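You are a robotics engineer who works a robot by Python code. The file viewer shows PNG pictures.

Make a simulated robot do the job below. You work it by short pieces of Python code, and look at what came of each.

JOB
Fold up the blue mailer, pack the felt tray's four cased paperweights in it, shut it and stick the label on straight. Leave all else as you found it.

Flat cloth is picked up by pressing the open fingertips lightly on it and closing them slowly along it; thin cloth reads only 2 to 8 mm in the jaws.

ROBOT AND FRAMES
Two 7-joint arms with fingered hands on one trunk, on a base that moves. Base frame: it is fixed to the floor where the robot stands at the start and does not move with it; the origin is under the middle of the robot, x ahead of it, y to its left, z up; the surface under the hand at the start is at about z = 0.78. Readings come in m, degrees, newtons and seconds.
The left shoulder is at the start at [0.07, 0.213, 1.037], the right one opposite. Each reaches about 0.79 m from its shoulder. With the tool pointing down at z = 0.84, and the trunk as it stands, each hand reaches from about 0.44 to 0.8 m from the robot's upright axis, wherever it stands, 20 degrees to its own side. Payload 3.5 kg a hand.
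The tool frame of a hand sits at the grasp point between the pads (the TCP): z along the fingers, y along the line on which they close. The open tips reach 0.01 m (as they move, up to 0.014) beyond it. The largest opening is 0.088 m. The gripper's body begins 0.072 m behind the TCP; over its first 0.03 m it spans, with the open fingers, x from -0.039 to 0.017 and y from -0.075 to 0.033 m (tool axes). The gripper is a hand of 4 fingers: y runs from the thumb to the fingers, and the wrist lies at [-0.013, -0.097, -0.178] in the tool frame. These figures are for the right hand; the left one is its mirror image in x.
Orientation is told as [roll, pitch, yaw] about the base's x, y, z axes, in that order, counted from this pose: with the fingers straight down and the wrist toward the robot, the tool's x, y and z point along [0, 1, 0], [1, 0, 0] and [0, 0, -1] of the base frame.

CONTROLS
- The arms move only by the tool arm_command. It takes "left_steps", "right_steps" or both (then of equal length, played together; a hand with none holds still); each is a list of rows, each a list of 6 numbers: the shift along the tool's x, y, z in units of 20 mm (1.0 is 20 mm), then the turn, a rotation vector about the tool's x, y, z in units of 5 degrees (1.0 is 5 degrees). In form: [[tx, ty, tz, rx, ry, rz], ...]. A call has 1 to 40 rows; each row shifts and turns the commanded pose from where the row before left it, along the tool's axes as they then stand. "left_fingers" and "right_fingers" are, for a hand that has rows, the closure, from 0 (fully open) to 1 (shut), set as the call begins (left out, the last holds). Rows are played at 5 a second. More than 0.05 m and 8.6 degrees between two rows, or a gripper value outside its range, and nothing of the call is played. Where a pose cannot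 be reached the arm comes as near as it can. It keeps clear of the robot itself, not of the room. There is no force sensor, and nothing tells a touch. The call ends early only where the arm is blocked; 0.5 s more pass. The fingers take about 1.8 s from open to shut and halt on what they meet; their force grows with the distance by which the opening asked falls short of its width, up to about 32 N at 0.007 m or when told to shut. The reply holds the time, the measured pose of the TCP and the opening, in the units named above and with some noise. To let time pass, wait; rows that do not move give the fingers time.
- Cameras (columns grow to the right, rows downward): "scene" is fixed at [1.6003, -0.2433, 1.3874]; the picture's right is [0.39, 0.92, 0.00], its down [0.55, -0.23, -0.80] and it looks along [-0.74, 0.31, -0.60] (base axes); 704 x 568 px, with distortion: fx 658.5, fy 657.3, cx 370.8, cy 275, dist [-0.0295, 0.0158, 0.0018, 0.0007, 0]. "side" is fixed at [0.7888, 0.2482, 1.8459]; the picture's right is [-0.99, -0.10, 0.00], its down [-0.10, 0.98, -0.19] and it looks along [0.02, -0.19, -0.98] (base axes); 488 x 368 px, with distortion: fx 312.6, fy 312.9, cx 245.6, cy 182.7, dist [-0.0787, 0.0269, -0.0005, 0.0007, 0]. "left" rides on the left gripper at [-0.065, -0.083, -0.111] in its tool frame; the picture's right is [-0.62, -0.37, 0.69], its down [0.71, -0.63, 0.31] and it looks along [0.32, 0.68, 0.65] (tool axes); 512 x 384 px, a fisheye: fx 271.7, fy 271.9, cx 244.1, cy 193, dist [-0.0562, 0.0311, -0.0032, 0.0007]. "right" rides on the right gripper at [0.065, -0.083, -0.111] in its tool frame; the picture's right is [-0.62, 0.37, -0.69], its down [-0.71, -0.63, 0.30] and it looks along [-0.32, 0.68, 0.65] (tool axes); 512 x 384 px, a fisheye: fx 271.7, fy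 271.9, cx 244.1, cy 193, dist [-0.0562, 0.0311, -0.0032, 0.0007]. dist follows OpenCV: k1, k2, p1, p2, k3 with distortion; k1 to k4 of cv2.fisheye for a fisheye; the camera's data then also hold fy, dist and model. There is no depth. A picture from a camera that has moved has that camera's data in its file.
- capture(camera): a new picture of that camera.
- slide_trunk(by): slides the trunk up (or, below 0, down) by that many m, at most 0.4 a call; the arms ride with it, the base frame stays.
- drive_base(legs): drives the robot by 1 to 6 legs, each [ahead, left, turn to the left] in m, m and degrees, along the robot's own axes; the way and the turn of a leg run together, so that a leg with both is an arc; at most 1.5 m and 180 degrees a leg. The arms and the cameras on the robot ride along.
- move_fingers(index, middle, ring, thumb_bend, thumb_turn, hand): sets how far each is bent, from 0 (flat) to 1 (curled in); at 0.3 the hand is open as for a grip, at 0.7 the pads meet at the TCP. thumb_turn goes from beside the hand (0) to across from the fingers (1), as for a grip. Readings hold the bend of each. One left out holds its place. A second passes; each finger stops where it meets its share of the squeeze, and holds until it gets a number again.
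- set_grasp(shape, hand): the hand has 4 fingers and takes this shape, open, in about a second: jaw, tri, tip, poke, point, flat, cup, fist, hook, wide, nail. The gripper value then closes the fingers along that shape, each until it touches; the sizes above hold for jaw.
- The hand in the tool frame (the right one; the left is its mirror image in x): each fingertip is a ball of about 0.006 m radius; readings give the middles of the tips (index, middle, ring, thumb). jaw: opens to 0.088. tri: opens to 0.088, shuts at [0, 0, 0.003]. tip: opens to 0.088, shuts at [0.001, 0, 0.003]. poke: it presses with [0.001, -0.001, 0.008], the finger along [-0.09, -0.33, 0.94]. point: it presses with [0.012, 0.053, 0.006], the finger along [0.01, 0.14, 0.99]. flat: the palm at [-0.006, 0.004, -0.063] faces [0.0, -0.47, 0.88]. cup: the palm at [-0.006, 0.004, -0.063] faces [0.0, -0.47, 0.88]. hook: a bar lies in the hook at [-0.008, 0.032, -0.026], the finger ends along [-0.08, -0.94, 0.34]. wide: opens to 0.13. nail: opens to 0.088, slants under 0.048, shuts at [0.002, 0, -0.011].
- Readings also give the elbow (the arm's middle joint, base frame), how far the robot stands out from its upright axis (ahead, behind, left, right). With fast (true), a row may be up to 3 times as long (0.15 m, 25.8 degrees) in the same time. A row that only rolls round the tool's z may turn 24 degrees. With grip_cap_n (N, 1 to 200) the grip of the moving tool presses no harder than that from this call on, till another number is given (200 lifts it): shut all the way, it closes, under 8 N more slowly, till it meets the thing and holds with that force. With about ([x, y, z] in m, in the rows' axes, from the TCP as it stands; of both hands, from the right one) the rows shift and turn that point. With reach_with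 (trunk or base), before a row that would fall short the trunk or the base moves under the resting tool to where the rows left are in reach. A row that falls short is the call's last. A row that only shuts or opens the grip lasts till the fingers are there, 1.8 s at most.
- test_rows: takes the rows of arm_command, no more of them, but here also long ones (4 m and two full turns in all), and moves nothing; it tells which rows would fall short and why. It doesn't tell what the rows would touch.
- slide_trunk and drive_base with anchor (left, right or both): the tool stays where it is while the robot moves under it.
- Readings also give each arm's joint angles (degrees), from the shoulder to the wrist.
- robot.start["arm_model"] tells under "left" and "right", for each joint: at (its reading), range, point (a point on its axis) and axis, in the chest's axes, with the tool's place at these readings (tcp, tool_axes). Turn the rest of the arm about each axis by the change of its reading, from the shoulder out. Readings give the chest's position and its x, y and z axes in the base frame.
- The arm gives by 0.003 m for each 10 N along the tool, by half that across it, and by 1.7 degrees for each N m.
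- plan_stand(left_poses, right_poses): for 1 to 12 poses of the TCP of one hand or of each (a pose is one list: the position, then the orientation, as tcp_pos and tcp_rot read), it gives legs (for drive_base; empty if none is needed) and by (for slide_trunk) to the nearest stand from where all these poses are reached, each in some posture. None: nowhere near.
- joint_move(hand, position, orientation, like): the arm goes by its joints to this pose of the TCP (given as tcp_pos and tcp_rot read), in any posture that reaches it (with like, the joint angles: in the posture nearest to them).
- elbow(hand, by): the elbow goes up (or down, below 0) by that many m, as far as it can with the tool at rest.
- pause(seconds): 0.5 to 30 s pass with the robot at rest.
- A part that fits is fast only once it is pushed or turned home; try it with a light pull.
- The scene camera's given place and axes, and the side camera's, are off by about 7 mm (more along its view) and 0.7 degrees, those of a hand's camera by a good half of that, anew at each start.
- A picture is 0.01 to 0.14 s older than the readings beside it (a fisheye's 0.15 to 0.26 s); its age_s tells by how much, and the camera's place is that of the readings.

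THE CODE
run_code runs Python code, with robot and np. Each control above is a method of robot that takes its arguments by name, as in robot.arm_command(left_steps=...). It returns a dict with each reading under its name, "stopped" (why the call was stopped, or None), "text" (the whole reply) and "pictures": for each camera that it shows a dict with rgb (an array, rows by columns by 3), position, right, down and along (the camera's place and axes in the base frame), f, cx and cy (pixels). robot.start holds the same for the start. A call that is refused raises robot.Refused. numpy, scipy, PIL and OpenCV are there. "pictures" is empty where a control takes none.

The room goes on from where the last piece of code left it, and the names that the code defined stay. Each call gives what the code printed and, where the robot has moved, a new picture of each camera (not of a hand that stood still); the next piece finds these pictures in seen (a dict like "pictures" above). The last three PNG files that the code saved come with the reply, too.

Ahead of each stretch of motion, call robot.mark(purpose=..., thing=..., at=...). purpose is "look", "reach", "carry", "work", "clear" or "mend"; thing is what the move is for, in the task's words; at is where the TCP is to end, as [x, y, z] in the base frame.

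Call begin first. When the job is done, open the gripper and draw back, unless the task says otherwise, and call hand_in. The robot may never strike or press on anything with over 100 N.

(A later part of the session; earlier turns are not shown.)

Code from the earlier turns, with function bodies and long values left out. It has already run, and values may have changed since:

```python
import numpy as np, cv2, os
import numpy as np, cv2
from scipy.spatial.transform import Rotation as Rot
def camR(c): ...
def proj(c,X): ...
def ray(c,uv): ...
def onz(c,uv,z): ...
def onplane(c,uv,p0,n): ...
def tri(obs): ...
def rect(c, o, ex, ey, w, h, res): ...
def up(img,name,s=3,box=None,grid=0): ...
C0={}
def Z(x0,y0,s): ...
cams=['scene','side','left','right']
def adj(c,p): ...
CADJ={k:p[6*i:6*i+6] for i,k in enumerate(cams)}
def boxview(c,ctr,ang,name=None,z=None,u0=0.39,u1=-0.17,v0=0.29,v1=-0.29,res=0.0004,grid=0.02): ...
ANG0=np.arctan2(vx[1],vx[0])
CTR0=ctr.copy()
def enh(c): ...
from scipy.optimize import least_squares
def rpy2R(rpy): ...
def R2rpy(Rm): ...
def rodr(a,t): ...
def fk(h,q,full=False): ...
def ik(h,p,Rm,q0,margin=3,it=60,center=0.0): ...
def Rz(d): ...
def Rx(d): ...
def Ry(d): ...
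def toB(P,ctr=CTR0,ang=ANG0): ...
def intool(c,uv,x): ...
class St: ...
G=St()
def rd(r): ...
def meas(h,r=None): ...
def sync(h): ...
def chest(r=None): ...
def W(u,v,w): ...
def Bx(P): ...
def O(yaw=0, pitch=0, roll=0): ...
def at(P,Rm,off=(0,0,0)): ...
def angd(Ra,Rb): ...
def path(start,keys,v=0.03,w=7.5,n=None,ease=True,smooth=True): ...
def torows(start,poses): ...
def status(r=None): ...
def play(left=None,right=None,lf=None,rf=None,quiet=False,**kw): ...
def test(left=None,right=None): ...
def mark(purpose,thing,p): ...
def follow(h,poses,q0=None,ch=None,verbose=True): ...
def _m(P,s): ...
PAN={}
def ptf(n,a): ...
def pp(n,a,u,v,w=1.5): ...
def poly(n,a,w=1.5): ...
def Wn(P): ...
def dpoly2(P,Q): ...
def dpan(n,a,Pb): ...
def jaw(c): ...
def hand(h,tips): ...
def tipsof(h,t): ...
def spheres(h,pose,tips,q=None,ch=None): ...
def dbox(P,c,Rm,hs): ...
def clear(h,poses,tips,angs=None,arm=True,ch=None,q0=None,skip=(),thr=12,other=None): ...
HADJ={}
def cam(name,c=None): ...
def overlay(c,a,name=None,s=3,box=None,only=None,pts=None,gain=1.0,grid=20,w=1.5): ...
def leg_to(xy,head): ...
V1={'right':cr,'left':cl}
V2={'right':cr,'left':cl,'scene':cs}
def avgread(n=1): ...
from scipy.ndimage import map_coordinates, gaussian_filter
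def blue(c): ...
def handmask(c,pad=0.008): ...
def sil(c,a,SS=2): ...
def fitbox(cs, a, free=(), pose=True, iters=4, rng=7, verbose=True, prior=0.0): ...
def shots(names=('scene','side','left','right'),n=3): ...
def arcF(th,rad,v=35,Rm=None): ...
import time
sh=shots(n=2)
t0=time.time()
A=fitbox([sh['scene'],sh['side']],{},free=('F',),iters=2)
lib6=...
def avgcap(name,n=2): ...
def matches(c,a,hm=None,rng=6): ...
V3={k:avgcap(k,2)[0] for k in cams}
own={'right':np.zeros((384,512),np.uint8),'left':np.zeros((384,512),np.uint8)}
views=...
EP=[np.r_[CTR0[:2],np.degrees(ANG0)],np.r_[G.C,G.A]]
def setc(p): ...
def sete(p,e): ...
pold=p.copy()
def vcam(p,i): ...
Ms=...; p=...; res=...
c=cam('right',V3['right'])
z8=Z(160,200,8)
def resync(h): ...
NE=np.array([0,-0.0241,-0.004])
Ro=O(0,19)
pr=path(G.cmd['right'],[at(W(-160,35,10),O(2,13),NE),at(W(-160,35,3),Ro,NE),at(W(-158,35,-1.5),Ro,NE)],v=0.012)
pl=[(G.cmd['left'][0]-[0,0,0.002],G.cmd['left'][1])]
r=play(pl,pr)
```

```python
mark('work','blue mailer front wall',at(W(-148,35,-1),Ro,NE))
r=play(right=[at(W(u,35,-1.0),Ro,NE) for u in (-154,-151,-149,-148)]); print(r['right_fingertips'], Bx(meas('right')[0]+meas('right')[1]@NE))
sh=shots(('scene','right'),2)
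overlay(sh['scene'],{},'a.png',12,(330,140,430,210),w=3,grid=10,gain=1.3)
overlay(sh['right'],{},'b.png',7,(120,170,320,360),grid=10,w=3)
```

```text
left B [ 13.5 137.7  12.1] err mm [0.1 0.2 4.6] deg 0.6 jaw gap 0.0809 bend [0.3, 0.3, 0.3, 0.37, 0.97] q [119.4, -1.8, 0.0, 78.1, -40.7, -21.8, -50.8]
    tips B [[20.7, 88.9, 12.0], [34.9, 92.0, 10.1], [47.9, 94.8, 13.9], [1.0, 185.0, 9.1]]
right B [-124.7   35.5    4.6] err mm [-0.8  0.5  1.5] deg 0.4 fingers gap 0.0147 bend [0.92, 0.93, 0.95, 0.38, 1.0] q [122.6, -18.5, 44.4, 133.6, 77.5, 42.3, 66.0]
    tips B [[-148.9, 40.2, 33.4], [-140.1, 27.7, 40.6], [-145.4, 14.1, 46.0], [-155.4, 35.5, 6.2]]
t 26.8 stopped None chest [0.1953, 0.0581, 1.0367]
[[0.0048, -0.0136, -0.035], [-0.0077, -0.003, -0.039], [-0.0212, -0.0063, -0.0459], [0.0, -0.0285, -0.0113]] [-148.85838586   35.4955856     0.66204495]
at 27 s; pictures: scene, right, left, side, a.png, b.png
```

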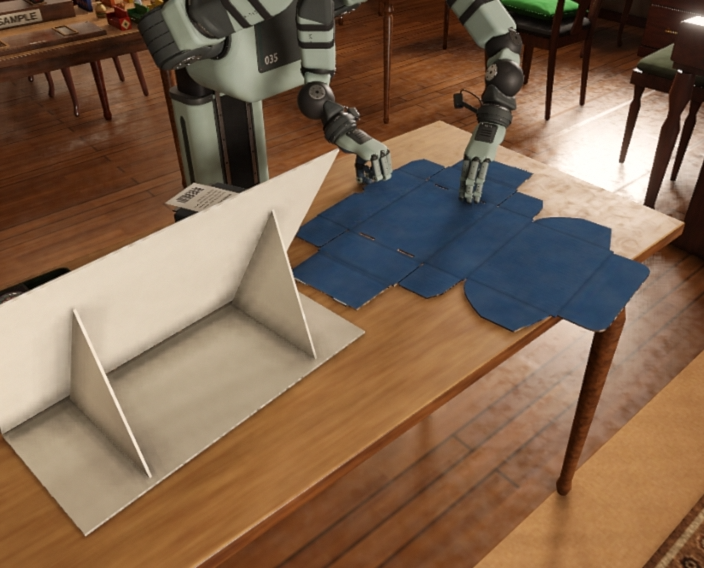

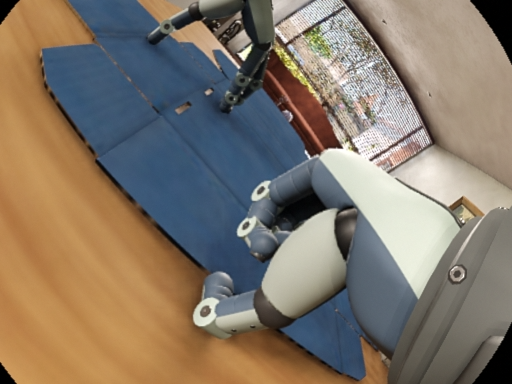

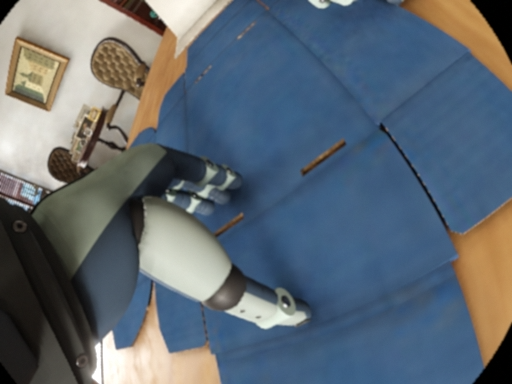

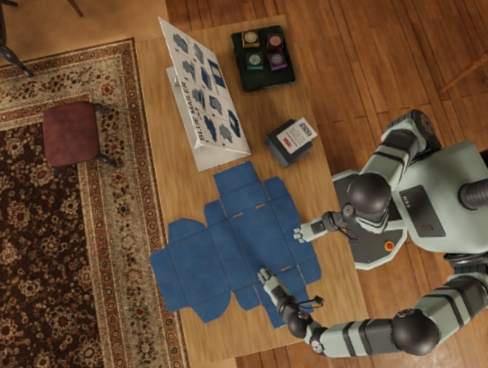

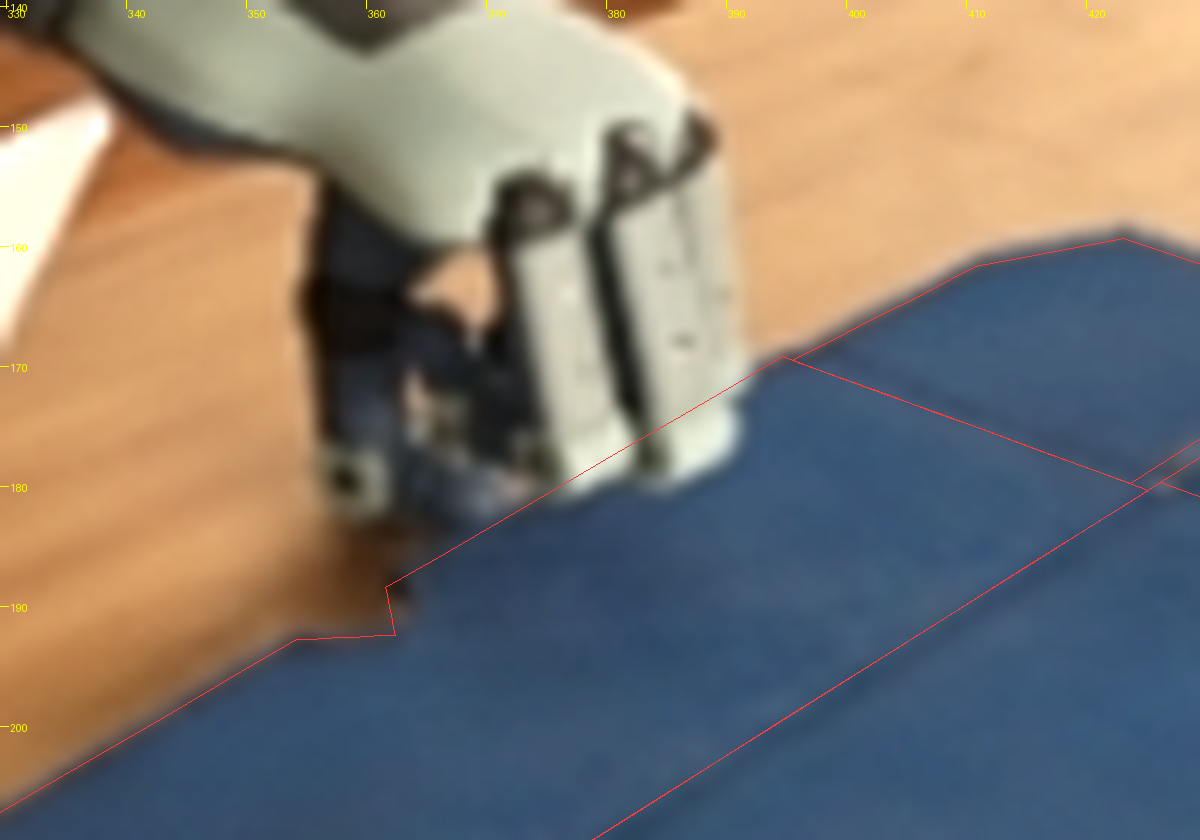

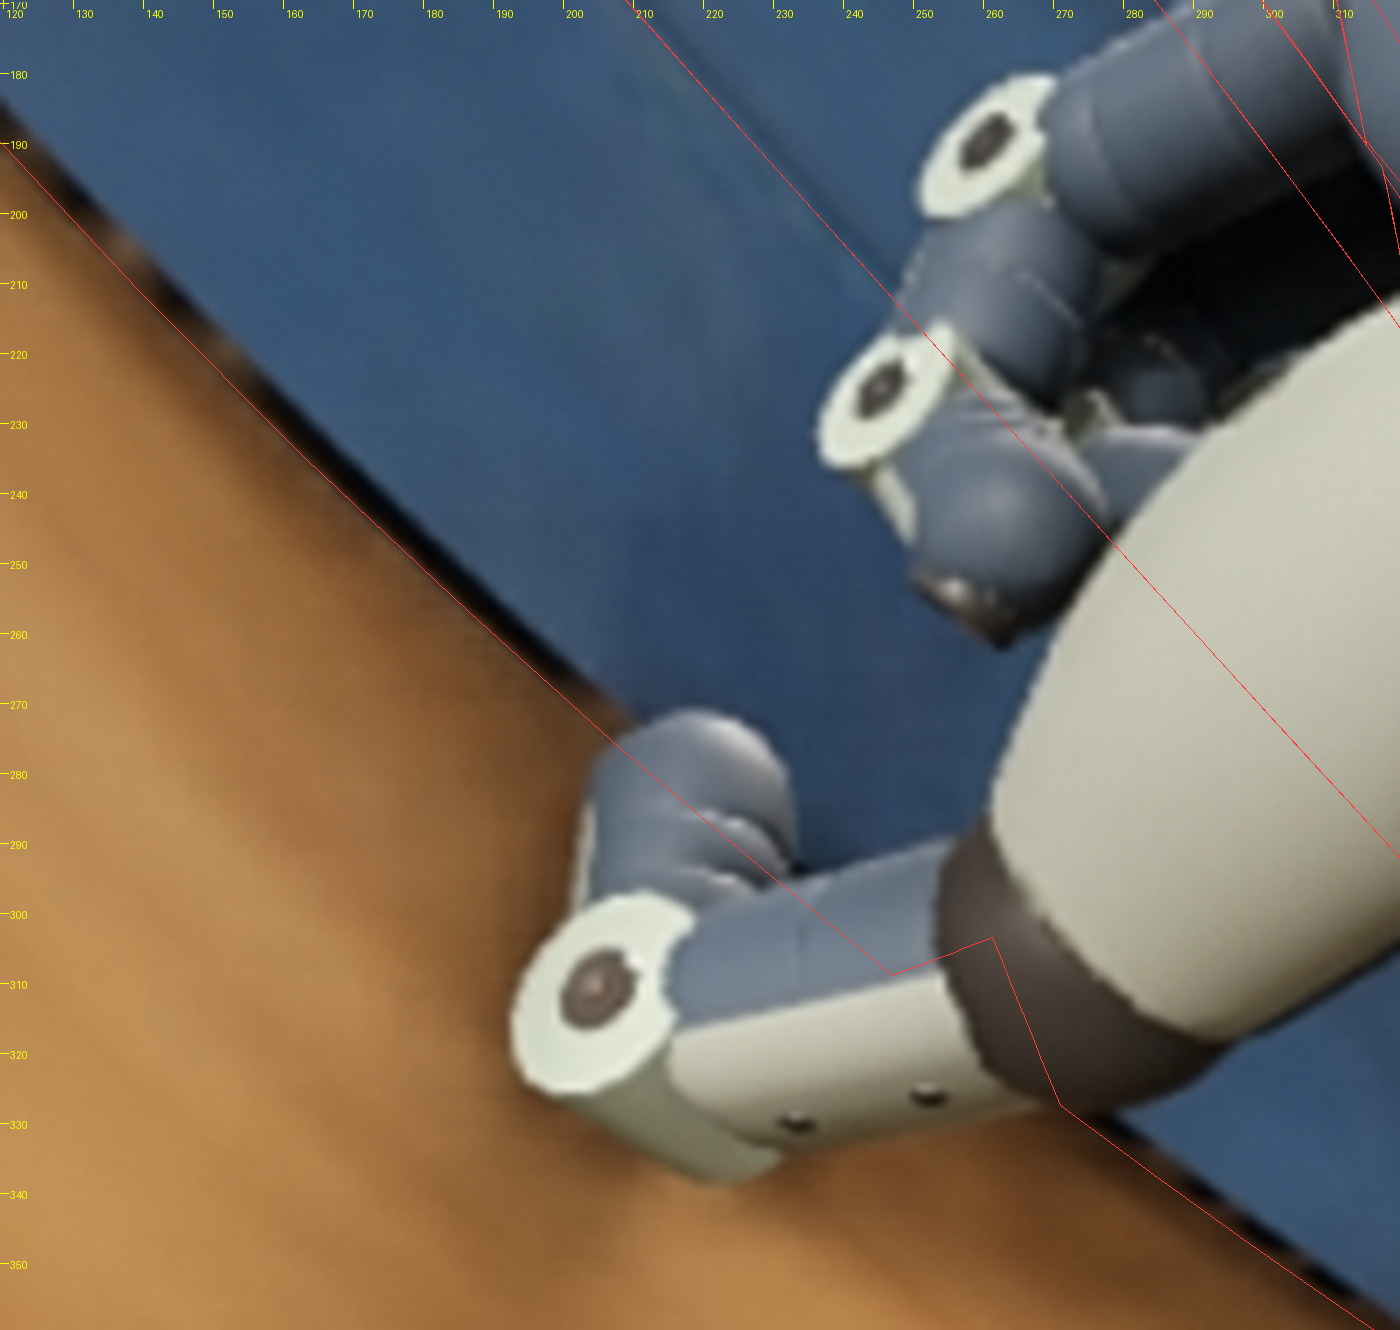

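```python
pr=[at(W(-147.5,35,1.0),Ro,NE),at(W(-147.3,35,3),Ro,NE),at(W(-147,35,5.5),Ro,NE),at(W(-146.5,35,9),Ro,NE),at(W(-145.7,35,13),Ro,NE)]
mark('work','blue mailer front wall',pr[-1])
r=play(right=pr); print(r['right_fingertips'], Bx(meas('right')[0]+meas('right')[1]@NE))
```

```text
left B [ 14.1 137.4  11.1] err mm [ 0.6 -0.1  3.6] deg 0.4 jaw gap 0.0779 bend [0.3, 0.3, 0.3, 0.38, 0.97] q [119.6, -1.9, 0.0, 78.1, -40.5, -21.9, -50.7]
    tips B [[21.2, 88.6, 10.7], [35.0, 91.4, 8.7], [48.4, 94.5, 12.6], [0.9, 182.8, 8.9]]
right B [-122.2   35.2   16.2] err mm [-0.5  0.2 -0.9] deg 0.3 fingers gap 0.0154 bend [0.92, 0.93, 0.95, 0.38, 1.0] q [124.9, -16.7, 45.9, 134.3, 76.6, 41.1, 63.7]
    tips B [[-146.4, 39.9, 44.9], [-137.6, 27.4, 52.1], [-142.9, 13.8, 57.5], [-153.6, 35.2, 16.9]]
t 28.8 stopped None chest [0.1973, 0.0594, 1.0374]
[[0.0048, -0.0136, -0.035], [-0.0077, -0.003, -0.039], [-0.0212, -0.0063, -0.0459], [0.0001, -0.0295, -0.0108]] [-146.25523365   35.17414725   12.1779086 ]
at 29 s; pictures: scene, right, side
```

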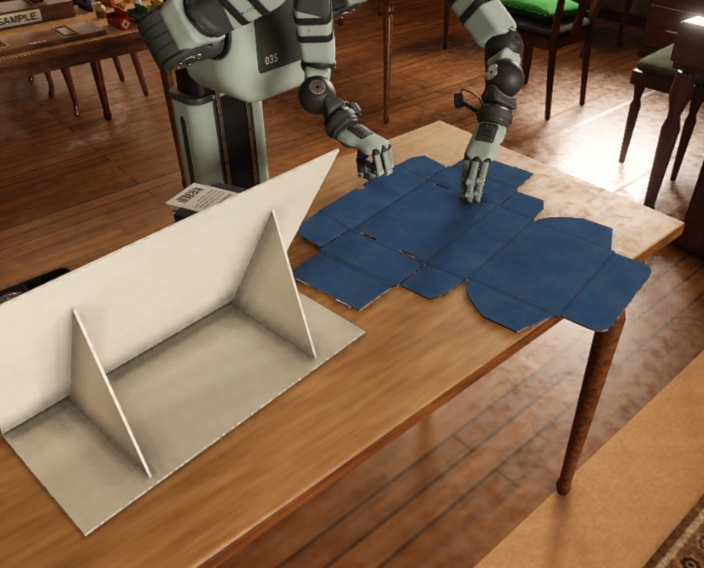

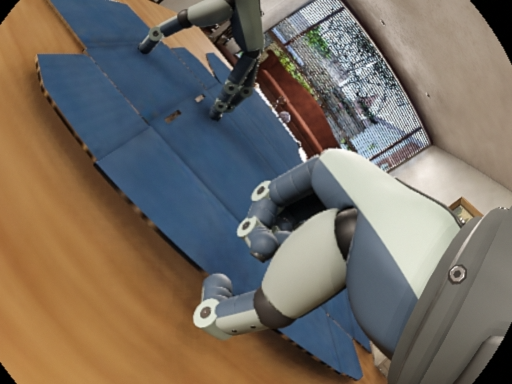

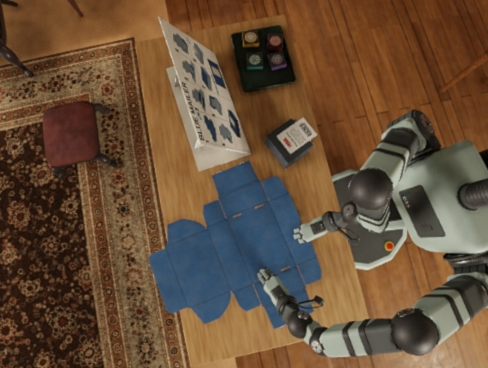

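```python
sh={k:cam(k) for k in ['scene','side','right']}
A=fitbox(list(sh.values()),{'F':8},free=('F',),iters=3)
p,Rm=meas('right'); ne=Bx(p+Rm@NE); print(ne, 'radius',np.hypot(ne[0]+77,ne[2]-1.5), 'cmd',Bx(G.cmd['right'][0]+G.cmd['right'][1]@NE))
overlay(sh['right'],A,'b.png',4,(20,0,400,384),grid=20,w=3)
```

```text
fit: shift from start [6.2 0.7] ang 28.48 {'F': 9.3} n 552 med 0.26 {'F': 40}
[-149.40091217   36.49963535   12.1779086 ] radius 73.1840817076445 cmd [-148.84760101   36.31947311   13.        ]
at 29 s; pictures: b.png
```

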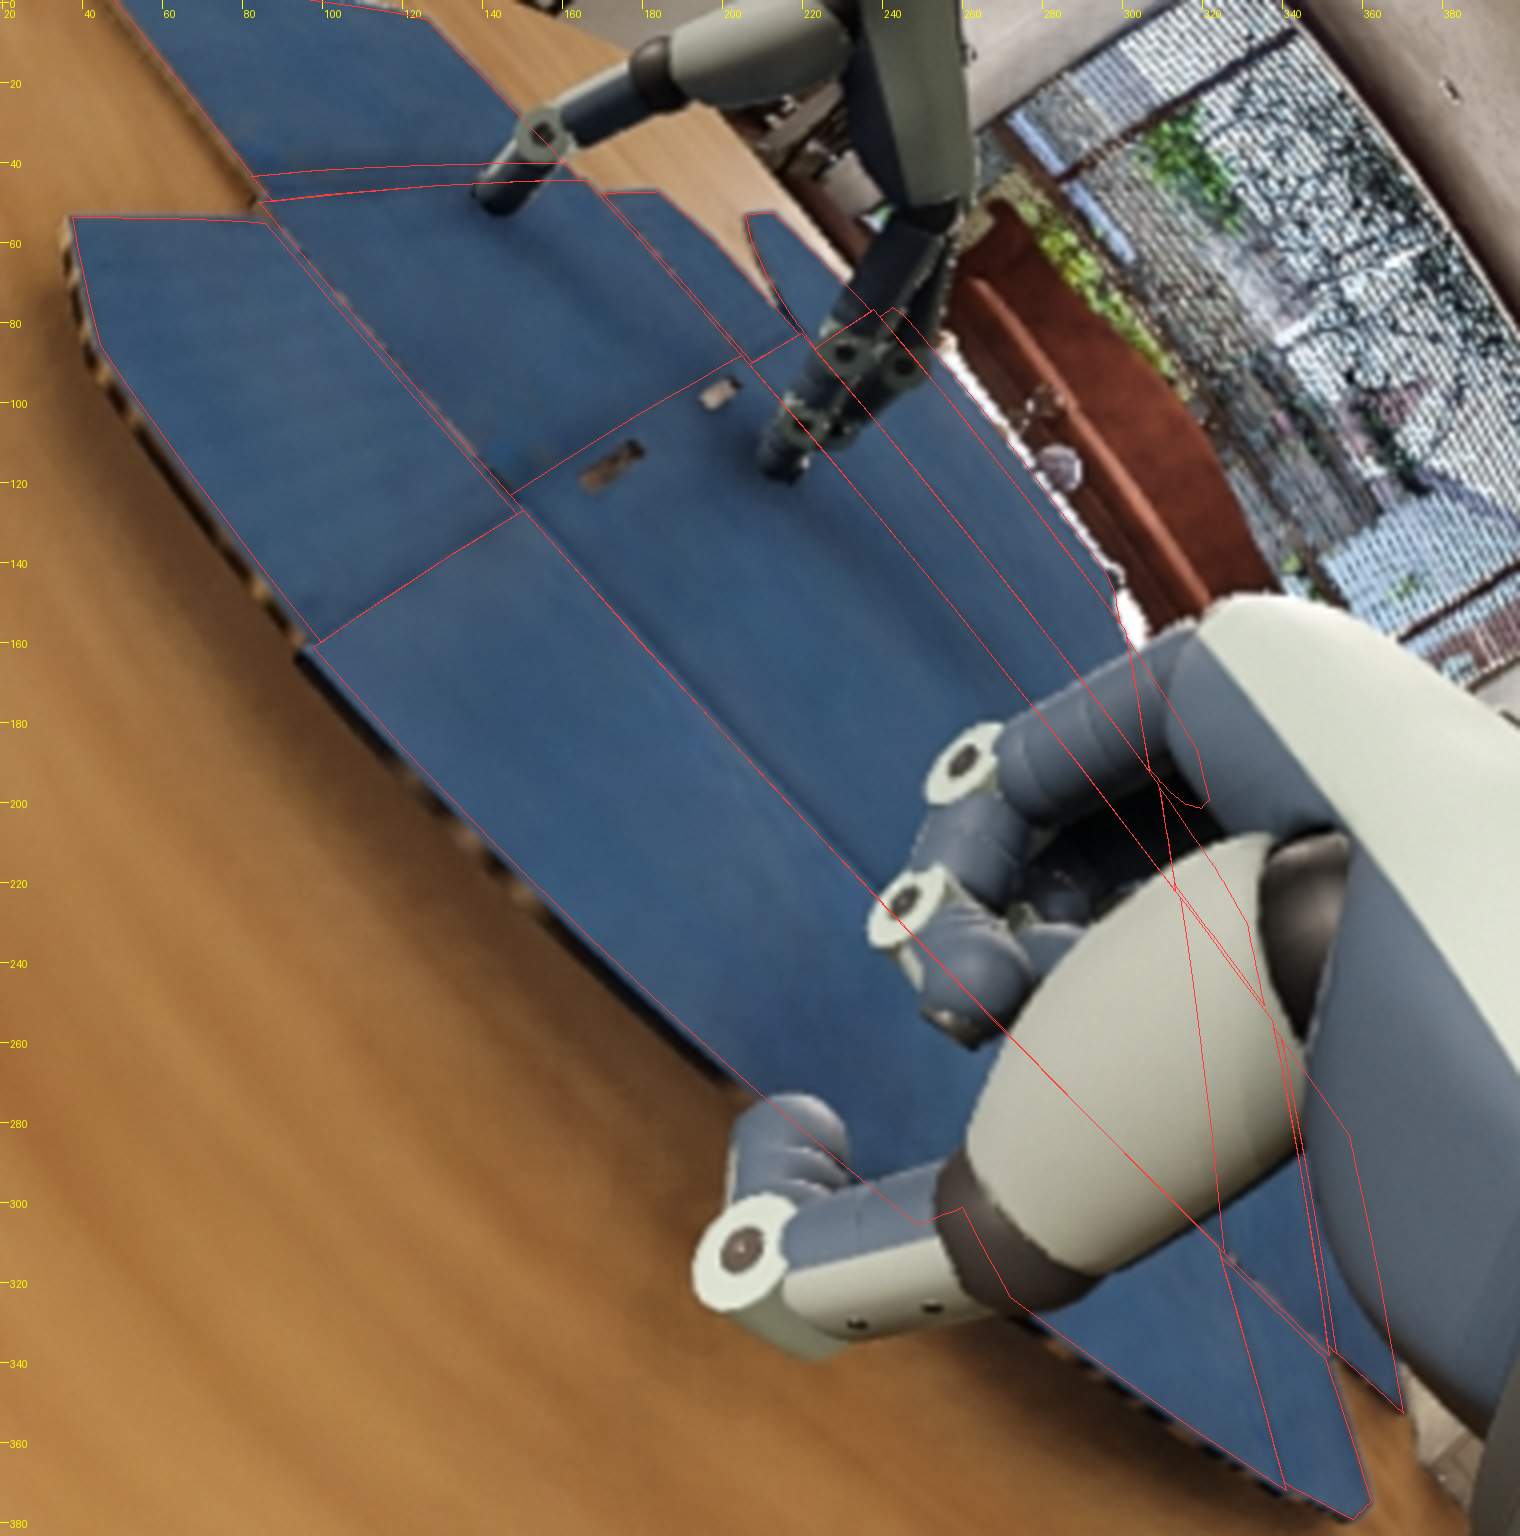

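```python
def arcF(th,rad,pitch,v=36):
    t=np.radians(th); return at(W(-77-rad*np.cos(t),v,1.5+rad*np.sin(t)),O(-0.6,pitch),NE)
ths=[14,20,27,35,43,52,61,70]
pr=[arcF(th,np.interp(th,[9,70],[72.3,71]),np.interp(th,[9,70],[19,4])) for th in ths]
mark('work','blue mailer front wall',pr[-1])
r=play(right=pr); print(r['right_fingertips'], Bx(meas('right')[0]+meas('right')[1]@NE))
```

```text
left B [ 12.4 136.7  10.7] err mm [ 1.  -0.4  3.2] deg 0.4 jaw gap 0.078 bend [0.3, 0.3, 0.3, 0.38, 0.97] q [119.5, -1.9, 0.0, 78.1, -40.5, -21.8, -50.7]
    tips B [[19.2, 87.8, 10.3], [32.9, 90.4, 8.3], [46.4, 93.5, 12.2], [0.8, 180.7, 8.6]]
right B [-75.4  34.6  65.3] err mm [ 1.6 -1.1 -0.6] deg 0.2 fingers gap 0.0163 bend [0.92, 0.93, 0.95, 0.38, 1.0] q [131.5, 8.2, 52.5, 121.0, 56.1, 18.0, 16.5]
    tips B [[-91.2, 39.6, 99.3], [-81.0, 27.0, 104.0], [-84.9, 13.6, 110.7], [-106.2, 34.3, 74.0]]
t 30.9 stopped None chest [0.1977, 0.0591, 1.0373]
[[0.0048, -0.0136, -0.035], [-0.0077, -0.003, -0.039], [-0.0212, -0.0063, -0.0459], [-0.0006, -0.0302, -0.0107]] [-99.69170763  34.85213151  67.69399879]
at 31 s; pictures: scene, right, side
```

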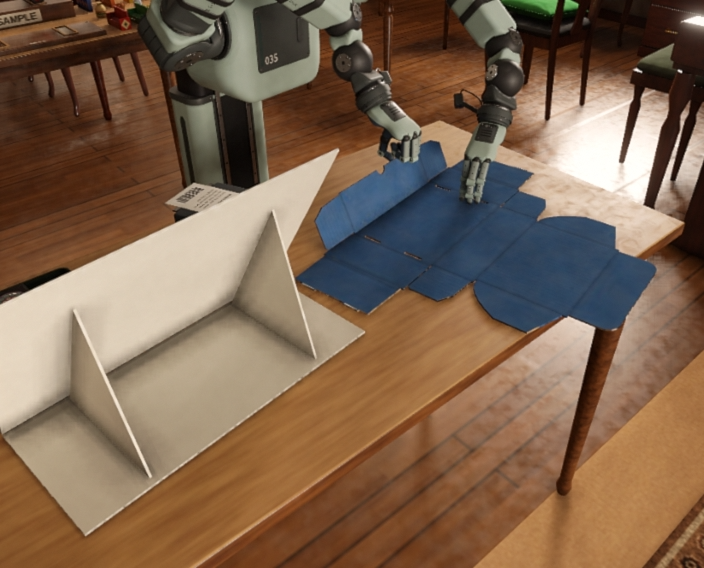

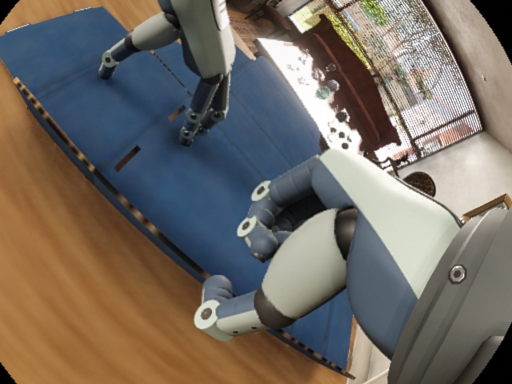

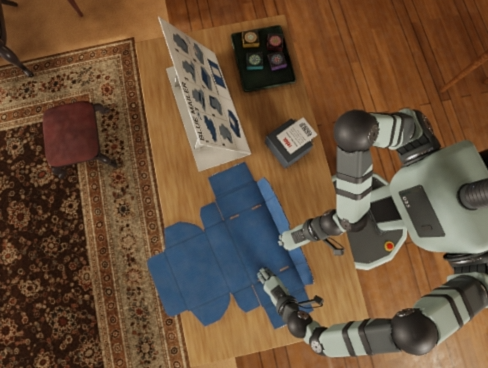

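```python
sh={k:cam(k) for k in ['scene','side','right']}
G.C=W(7,0,0)[:2]; G.A+=1.5
A=fitbox([sh['scene'],sh['side']],{'F':62},free=('F',),iters=4,rng=9)
p,Rm=meas('right'); ne=Bx(p+Rm@NE); print(ne, 'radius',np.hypot(ne[0]+77,ne[2]-1.5),np.degrees(np.arctan2(ne[2]-1.5,-77-ne[0])))
overlay(sh['scene'],A,'a.png',4,(280,110,670,340),w=3,grid=20)
overlay(sh['right'],A,'b.png',4,(0,0,380,384),grid=20,w=3)
status()
```

```text
fit: shift from start [13.7  0.2] ang 30.17 {'F': 63.7} n 487 med 0.25 {'F': 37}
[-106.04407596   38.60820606   67.69399879] radius 72.28557134530855 66.30947727392062
left B [  9.  137.1  10.7] err mm [ 1.  -0.4  3.2] deg 0.4 jaw gap 0.078 bend [0.3, 0.3, 0.3, 0.38, 0.97] q [119.5, -1.9, 0.0, 78.1, -40.5, -21.8, -50.7]
    tips B [[14.3, 88.1, 10.3], [28.2, 90.2, 8.3], [41.7, 92.9, 12.2], [-1.2, 181.4, 8.6]]
right B [-81.8  37.6  65.3] err mm [ 1.5 -1.2 -0.6] deg 0.2 fingers gap 0.0163 bend [0.92, 0.93, 0.95, 0.38, 1.0] q [131.5, 8.2, 52.5, 121.0, 56.1, 18.0, 16.5]
    tips B [[-97.4, 43.1, 99.3], [-87.6, 30.2, 104.0], [-91.9, 16.9, 110.7], [-112.6, 38.3, 74.0]]
t 30.9 stopped None chest [0.1977, 0.0591, 1.0373]
at 31 s; pictures: a.png, b.png
```

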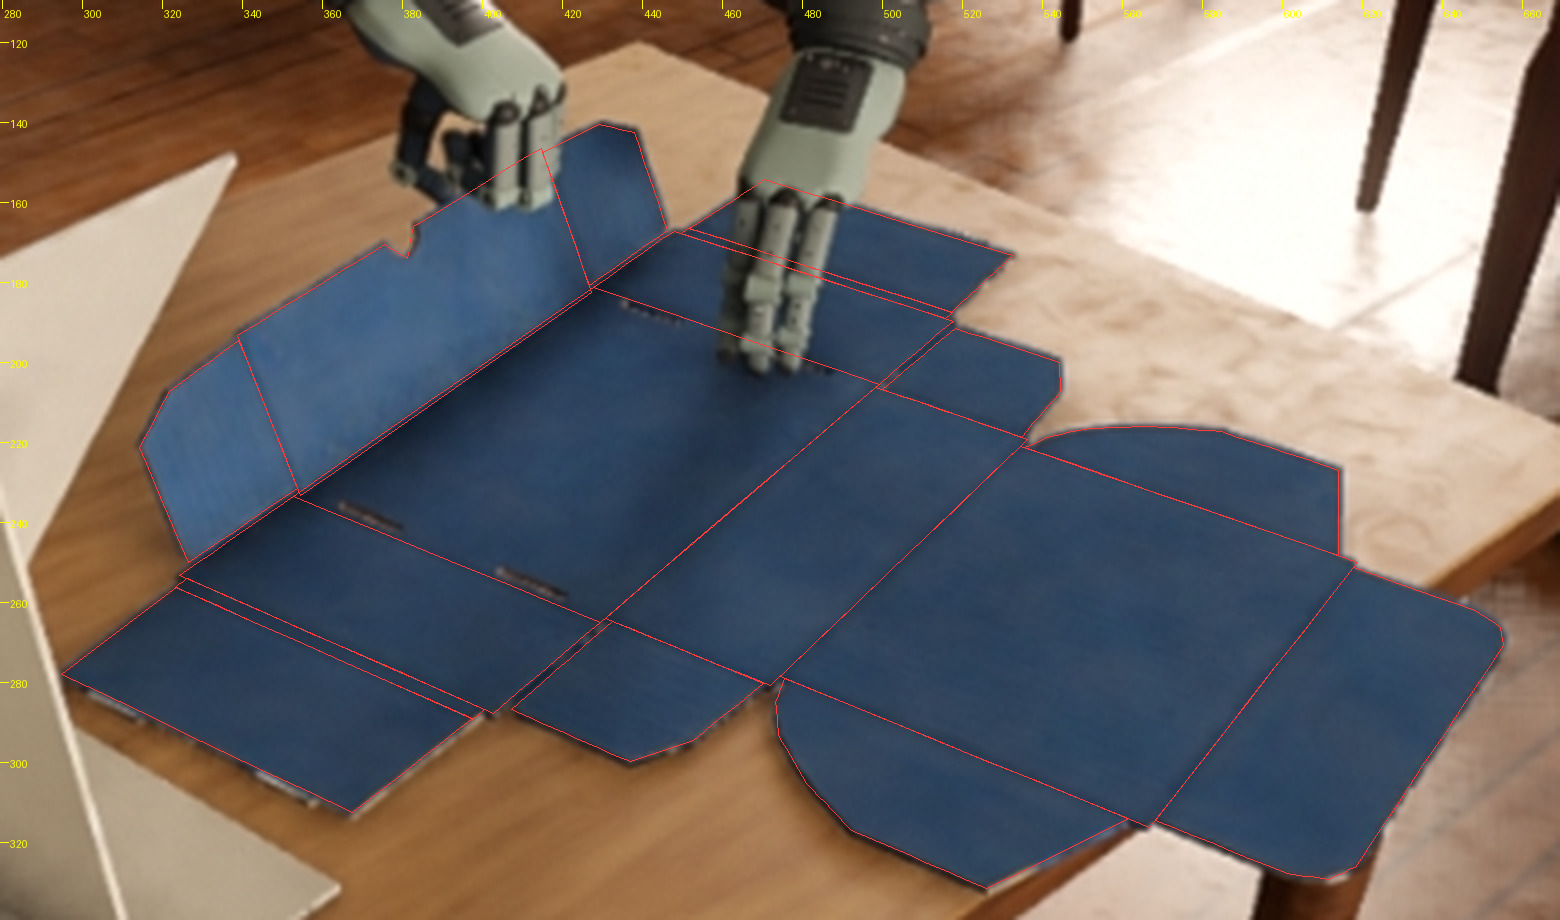

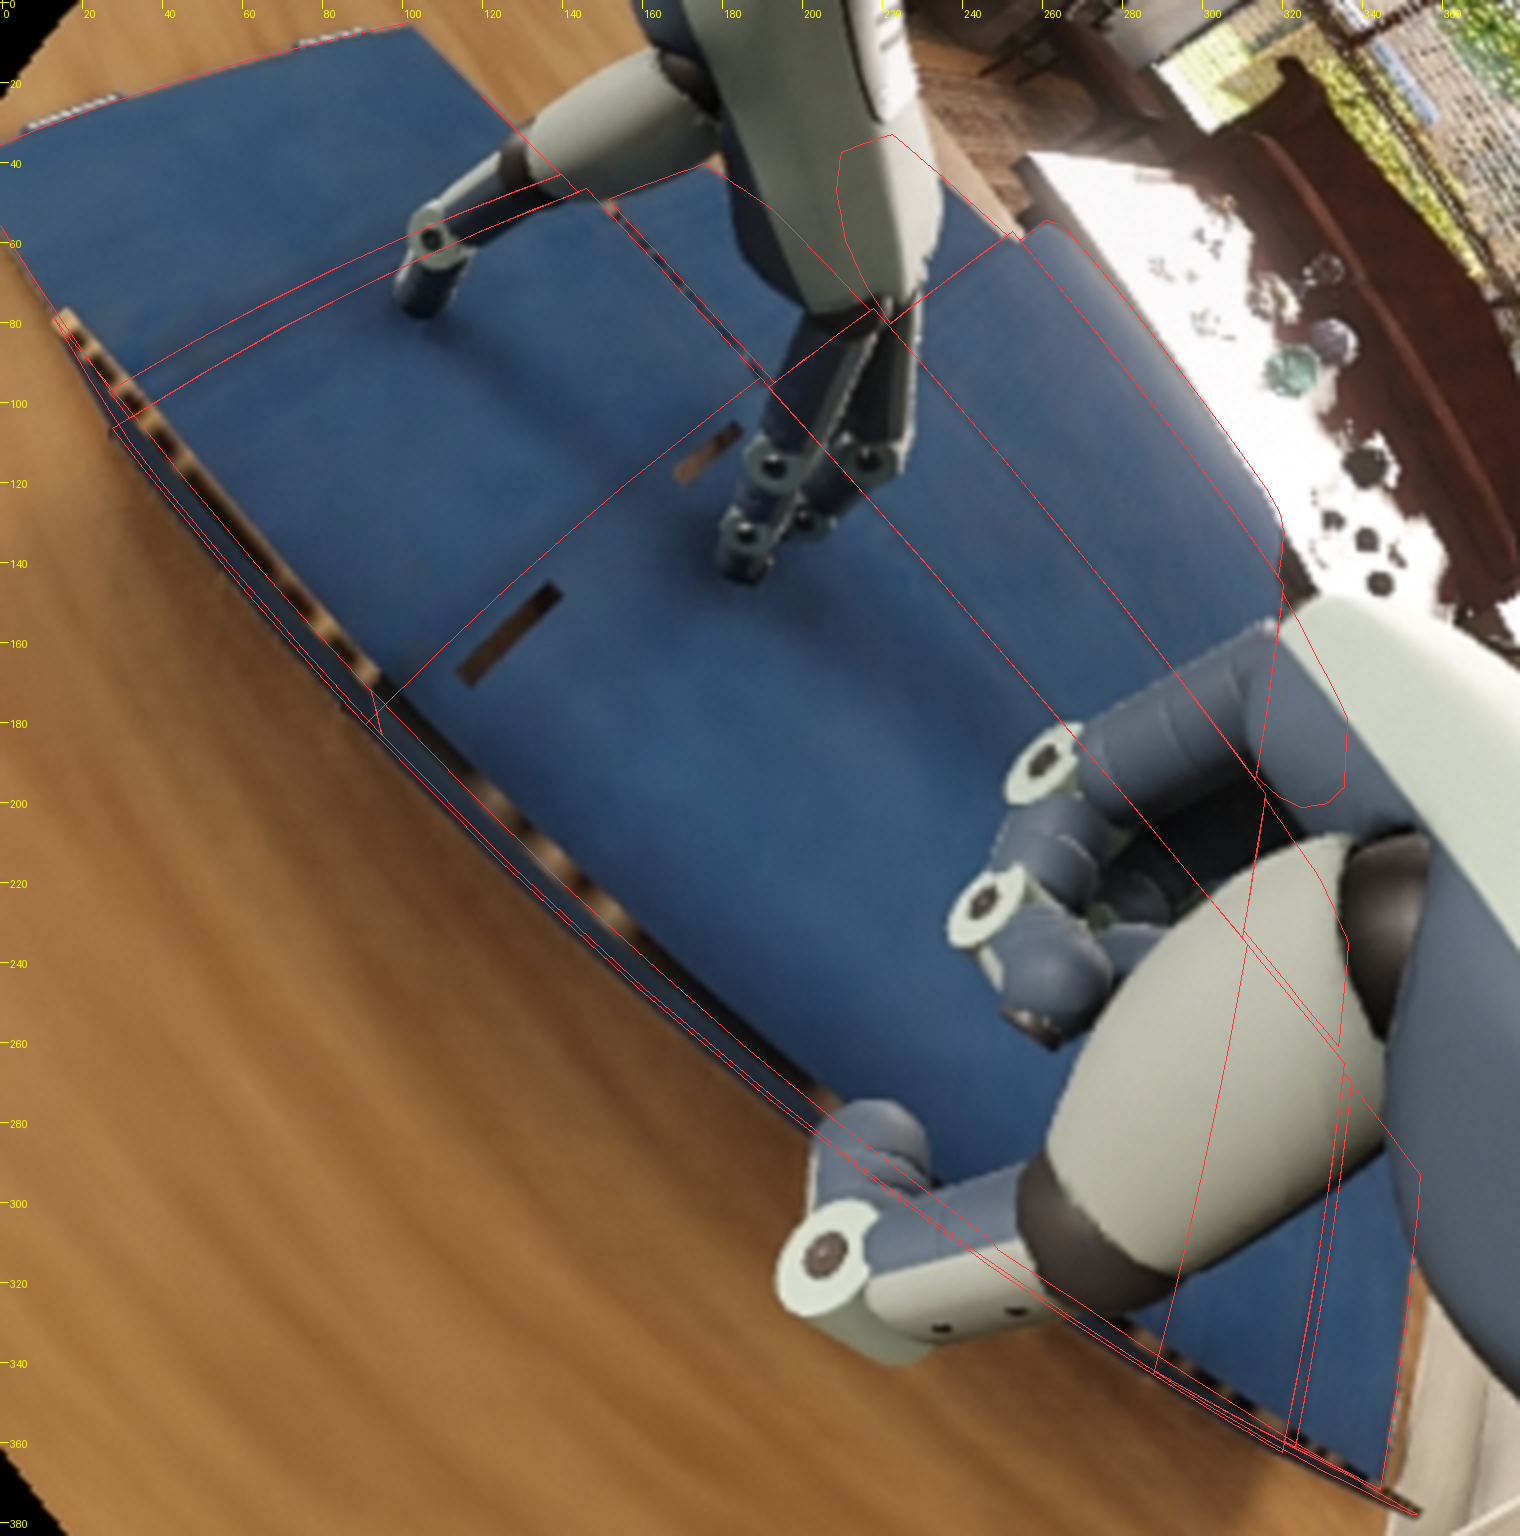

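```python
def arcF(th,rad,pitch,v=42):
    t=np.radians(th); return at(W(-77-rad*np.cos(t),v,1.5+rad*np.sin(t)),O(-2,pitch),NE)
pr=[arcF(62,74,4,39),arcF(54,75,4,40),arcF(44,76,4,41),arcF(34,77,4),arcF(26,78,4)]
Rl=G.cmd['left'][1]@Rot.from_rotvec([np.radians(0),0,0]).as_matrix()
mark('work','blue mailer front wall',pr[-1])
r=play(right=pr); print(r['right_fingertips'], Bx(meas('right')[0]+meas('right')[1]@NE))
sh=shots(('scene','side'),1)
A=fitbox([sh['scene'],sh['side']],{'F':40},free=('F',),iters=4,rng=10)
overlay(sh['scene'],A,'a.png',4,(280,110,670,340),w=3,grid=20)
```

```text
left B [  9.1 137.5  10.8] err mm [1.  0.  3.3] deg 0.5 jaw gap 0.0778 bend [0.3, 0.3, 0.3, 0.38, 0.97] q [119.8, -1.8, 0.0, 78.3, -40.6, -21.7, -50.7]
    tips B [[14.3, 88.5, 10.5], [28.4, 91.0, 8.6], [41.7, 93.3, 12.4], [-1.2, 181.8, 8.7]]
right B [-119.8   41.2   34. ] err mm [3.  0.  0.6] deg 0.2 fingers gap 0.0139 bend [0.92, 0.93, 0.95, 0.38, 1.0] q [128.8, 4.4, 52.9, 128.6, 59.8, 24.7, 27.4]
    tips B [[-135.7, 46.5, 67.9], [-125.9, 33.7, 72.7], [-130.1, 20.3, 79.3], [-148.4, 42.9, 44.2]]
t 32.5 stopped None chest [0.1969, 0.0601, 1.036]
[[0.0048, -0.0136, -0.035], [-0.0077, -0.003, -0.039], [-0.0212, -0.0063, -0.0459], [0.0008, -0.0278, -0.0122]] [-144.15334792   41.95358174   36.26667472]
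fit: shift from start [13.5  0.1] ang 30.19 {'F': 29.0} n 496 med 0.25 {'F': 39}
at 33 s; pictures: scene, right, side, a.png
```

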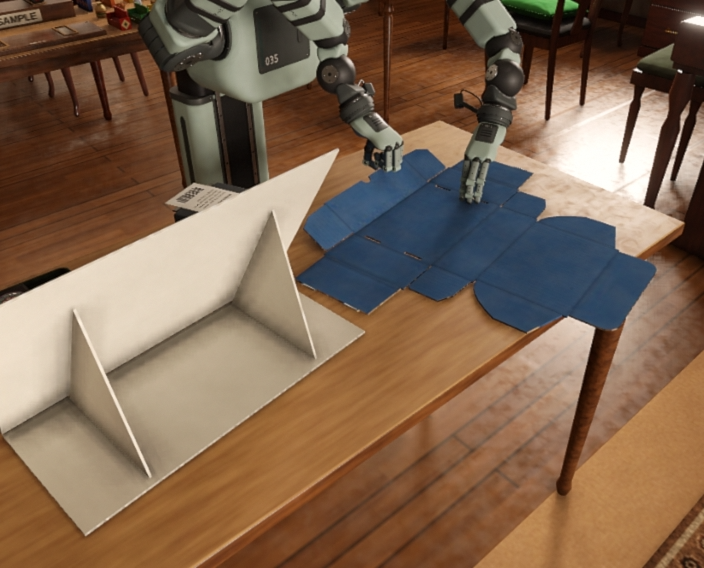

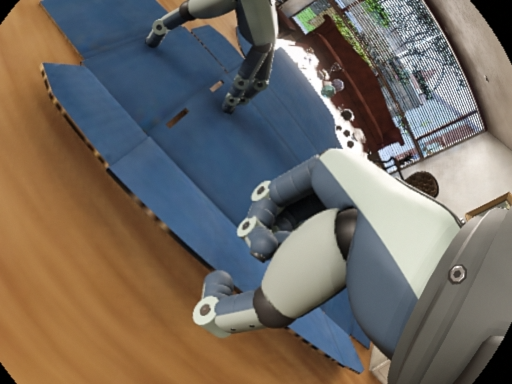

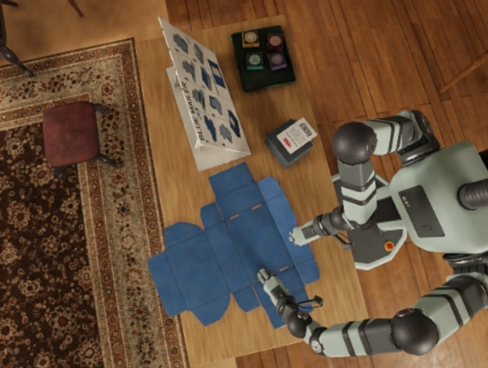

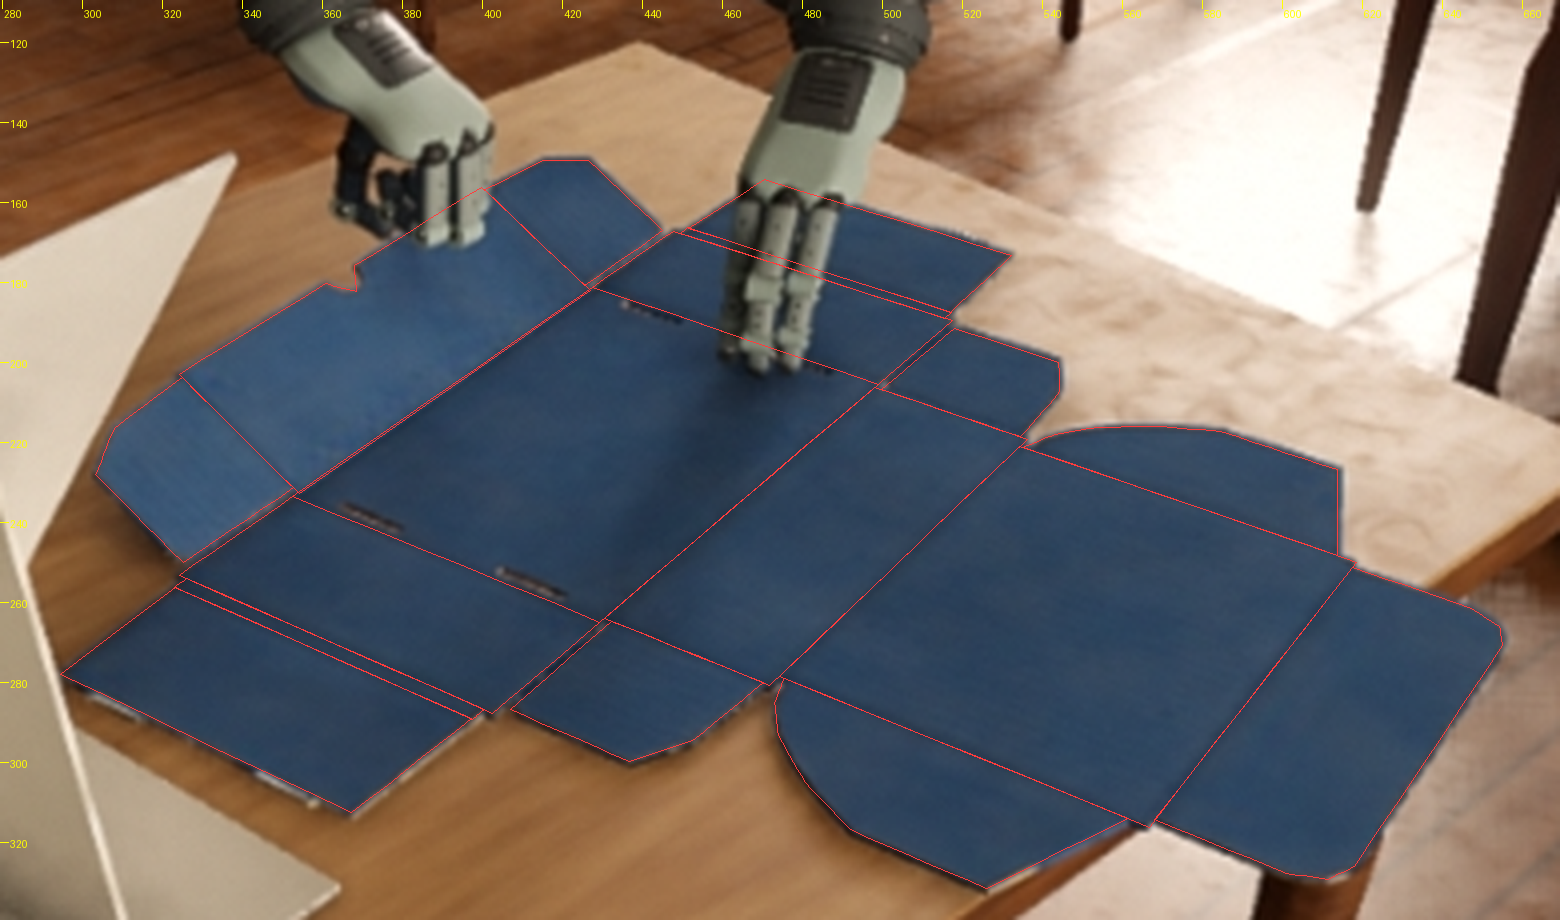

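```python
BC=np.array([0,-0.028,-0.012])
def pushF(th,rad,pitch,v=42,gap=7.8):
    t=np.radians(th); return at(W(-77-rad*np.cos(t)-gap*np.sin(t),v,1.5+rad*np.sin(t)-gap*np.cos(t)),O(-2,pitch),BC)
mark('work','blue mailer front wall',pushF(125,62,-5))
r=rd(robot.move_fingers(index=0.3,middle=0.3,ring=0.3,hand='right')); print(r['right_fingertips'])
status()
```

```text
[[0.0056, 0.013, -0.0072], [-0.0081, 0.0173, -0.0098], [-0.0229, 0.0125, -0.0163], [0.0008, -0.0278, -0.0122]]
left B [  7.2 136.4  11.8] err mm [-1.1 -1.3  4.3] deg 0.4 jaw gap 0.08 bend [0.3, 0.3, 0.3, 0.38, 0.97] q [119.8, -2.0, 0.0, 78.2, -40.5, -22.0, -50.5]
    tips B [[12.4, 87.3, 11.3], [26.9, 89.3, 9.4], [39.8, 92.2, 13.2], [-3.1, 181.2, 9.7]]
right B [-119.6   41.1   34.2] err mm [ 2.9 -0.2  0.8] deg 0.3 fingers gap 0.0271 bend [0.71, 0.69, 0.73, 0.38, 1.0] q [128.8, 4.5, 53.0, 128.6, 59.8, 24.7, 27.3]
    tips B [[-107.0, 46.3, 42.3], [-103.3, 32.5, 45.2], [-109.0, 17.8, 51.3], [-148.2, 42.8, 44.4]]
t 34.1 stopped None chest [0.1968, 0.0598, 1.036]
at 34 s; pictures: scene, right, side
```

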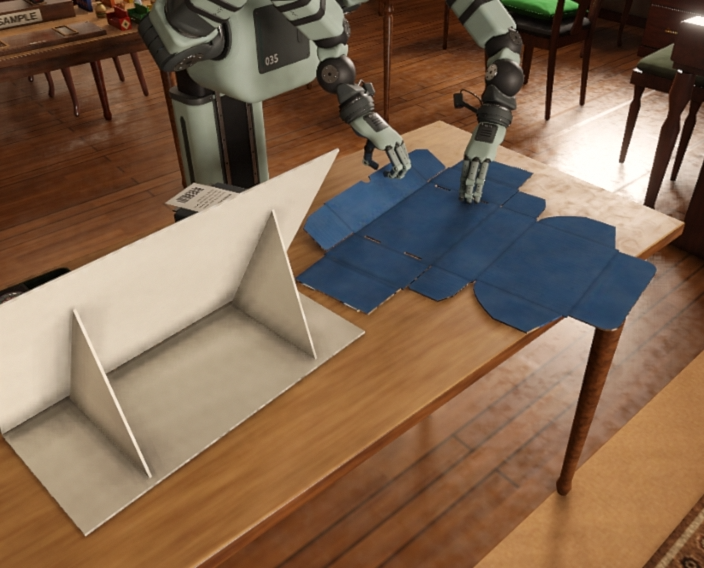

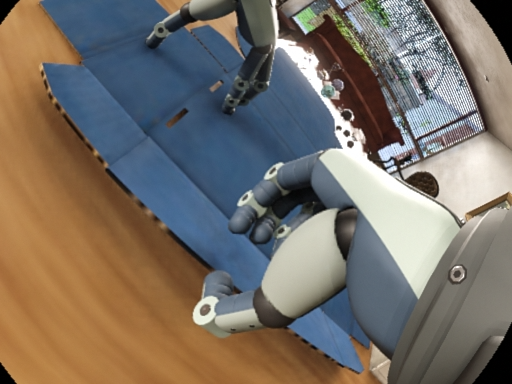

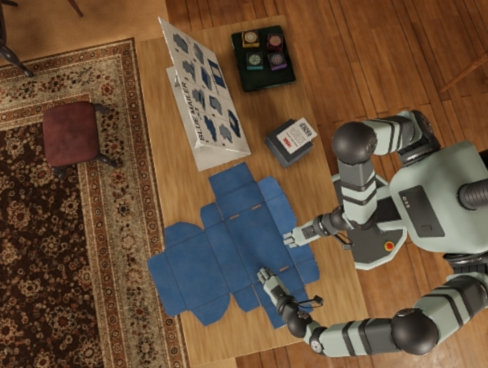

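```python
resync('right')
k1=[at(W(-156,42,42),O(-2,9),BC),at(W(-159,42,33),O(-2,14),BC),at(W(-156,42,25),O(-2,16),BC),at(W(-148,42,21),O(-2,16),BC),at(W(-140,42,22),O(-2,16),BC)]
k1=[k1[0],k1[0]]+k1[1:]
ths=[33,42,52,63,74,85,96,106,115,121,125]
k2=[pushF(t,63,np.interp(t,[30,125],[16,-6])) for t in ths]
k3=[k2[-1]]+[pushF(t,63,np.interp(t,[30,125],[16,-6])) for t in (116,104,90,76,66)]
tips=np.array([[0.005,0.049,0.002],[-0.009,0.05,0.003],[-0.023,0.05,0],[0,-0.028,-0.012]])
oth=spheres('left',meas('left'),G.last['left_fingertips'],G.last['left_joint angles'])
clear('right',k2,tips,lambda i:{'F':ths[i]},other=oth,thr=6)
mark('work','blue mailer front wall',k2[-1])
r=play(right=k1+k2+k3); print(r['right_fingertips'], Bx(meas('right')[0]+meas('right')[1]@BC))
sh=shots(('scene','side'),1)
A=fitbox([sh['scene'],sh['side']],{'F':80},free=('F',),iters=4,rng=10)
overlay(sh['scene'],A,'a.png',4,(280,110,670,340),w=3,grid=20)
```

```text
right clear: F/th -5@0, F/thT 0@2
   q end [122.   8.  51.  97.  51.   3.  -4.] min margin [ 42.  18.  95.  15.  18.  77. 132.]
left B [  7.  136.6  11.7] err mm [-1.3 -1.1  4.2] deg 0.4 jaw gap 0.0776 bend [0.3, 0.3, 0.3, 0.38, 0.97] q [119.7, -1.9, 0.0, 78.3, -40.6, -21.8, -50.7]
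    tips B [[12.1, 87.5, 11.4], [25.8, 89.8, 9.2], [39.5, 92.3, 13.2], [-3.8, 181.9, 9.4]]
right B [-82.5  41.3  48.4] err mm [-2.1  0.3  0.7] deg 0.3 fingers gap 0.0638 bend [0.31, 0.3, 0.3, 0.38, 1.0] q [129.7, 4.8, 50.3, 122.8, 56.3, 25.6, 21.2]
    tips B [[-33.7, 45.2, 52.5], [-33.1, 31.3, 52.3], [-34.1, 16.6, 55.3], [-111.7, 43.0, 56.7]]
t 39.5 stopped None chest [0.1967, 0.0598, 1.0361]
[[0.0055, 0.0488, 0.0026], [-0.0083, 0.0498, 0.003], [-0.0231, 0.0497, -0.0001], [0.0008, -0.0278, -0.0122]] [-111.87133986   42.22427042   56.43766627]
fit: shift from start [57.2  6.7] ang 39.75 {'F': 38.1} n 383 med 0.44 {'F': 38}
at 40 s; pictures: scene, right, side, a.png
```

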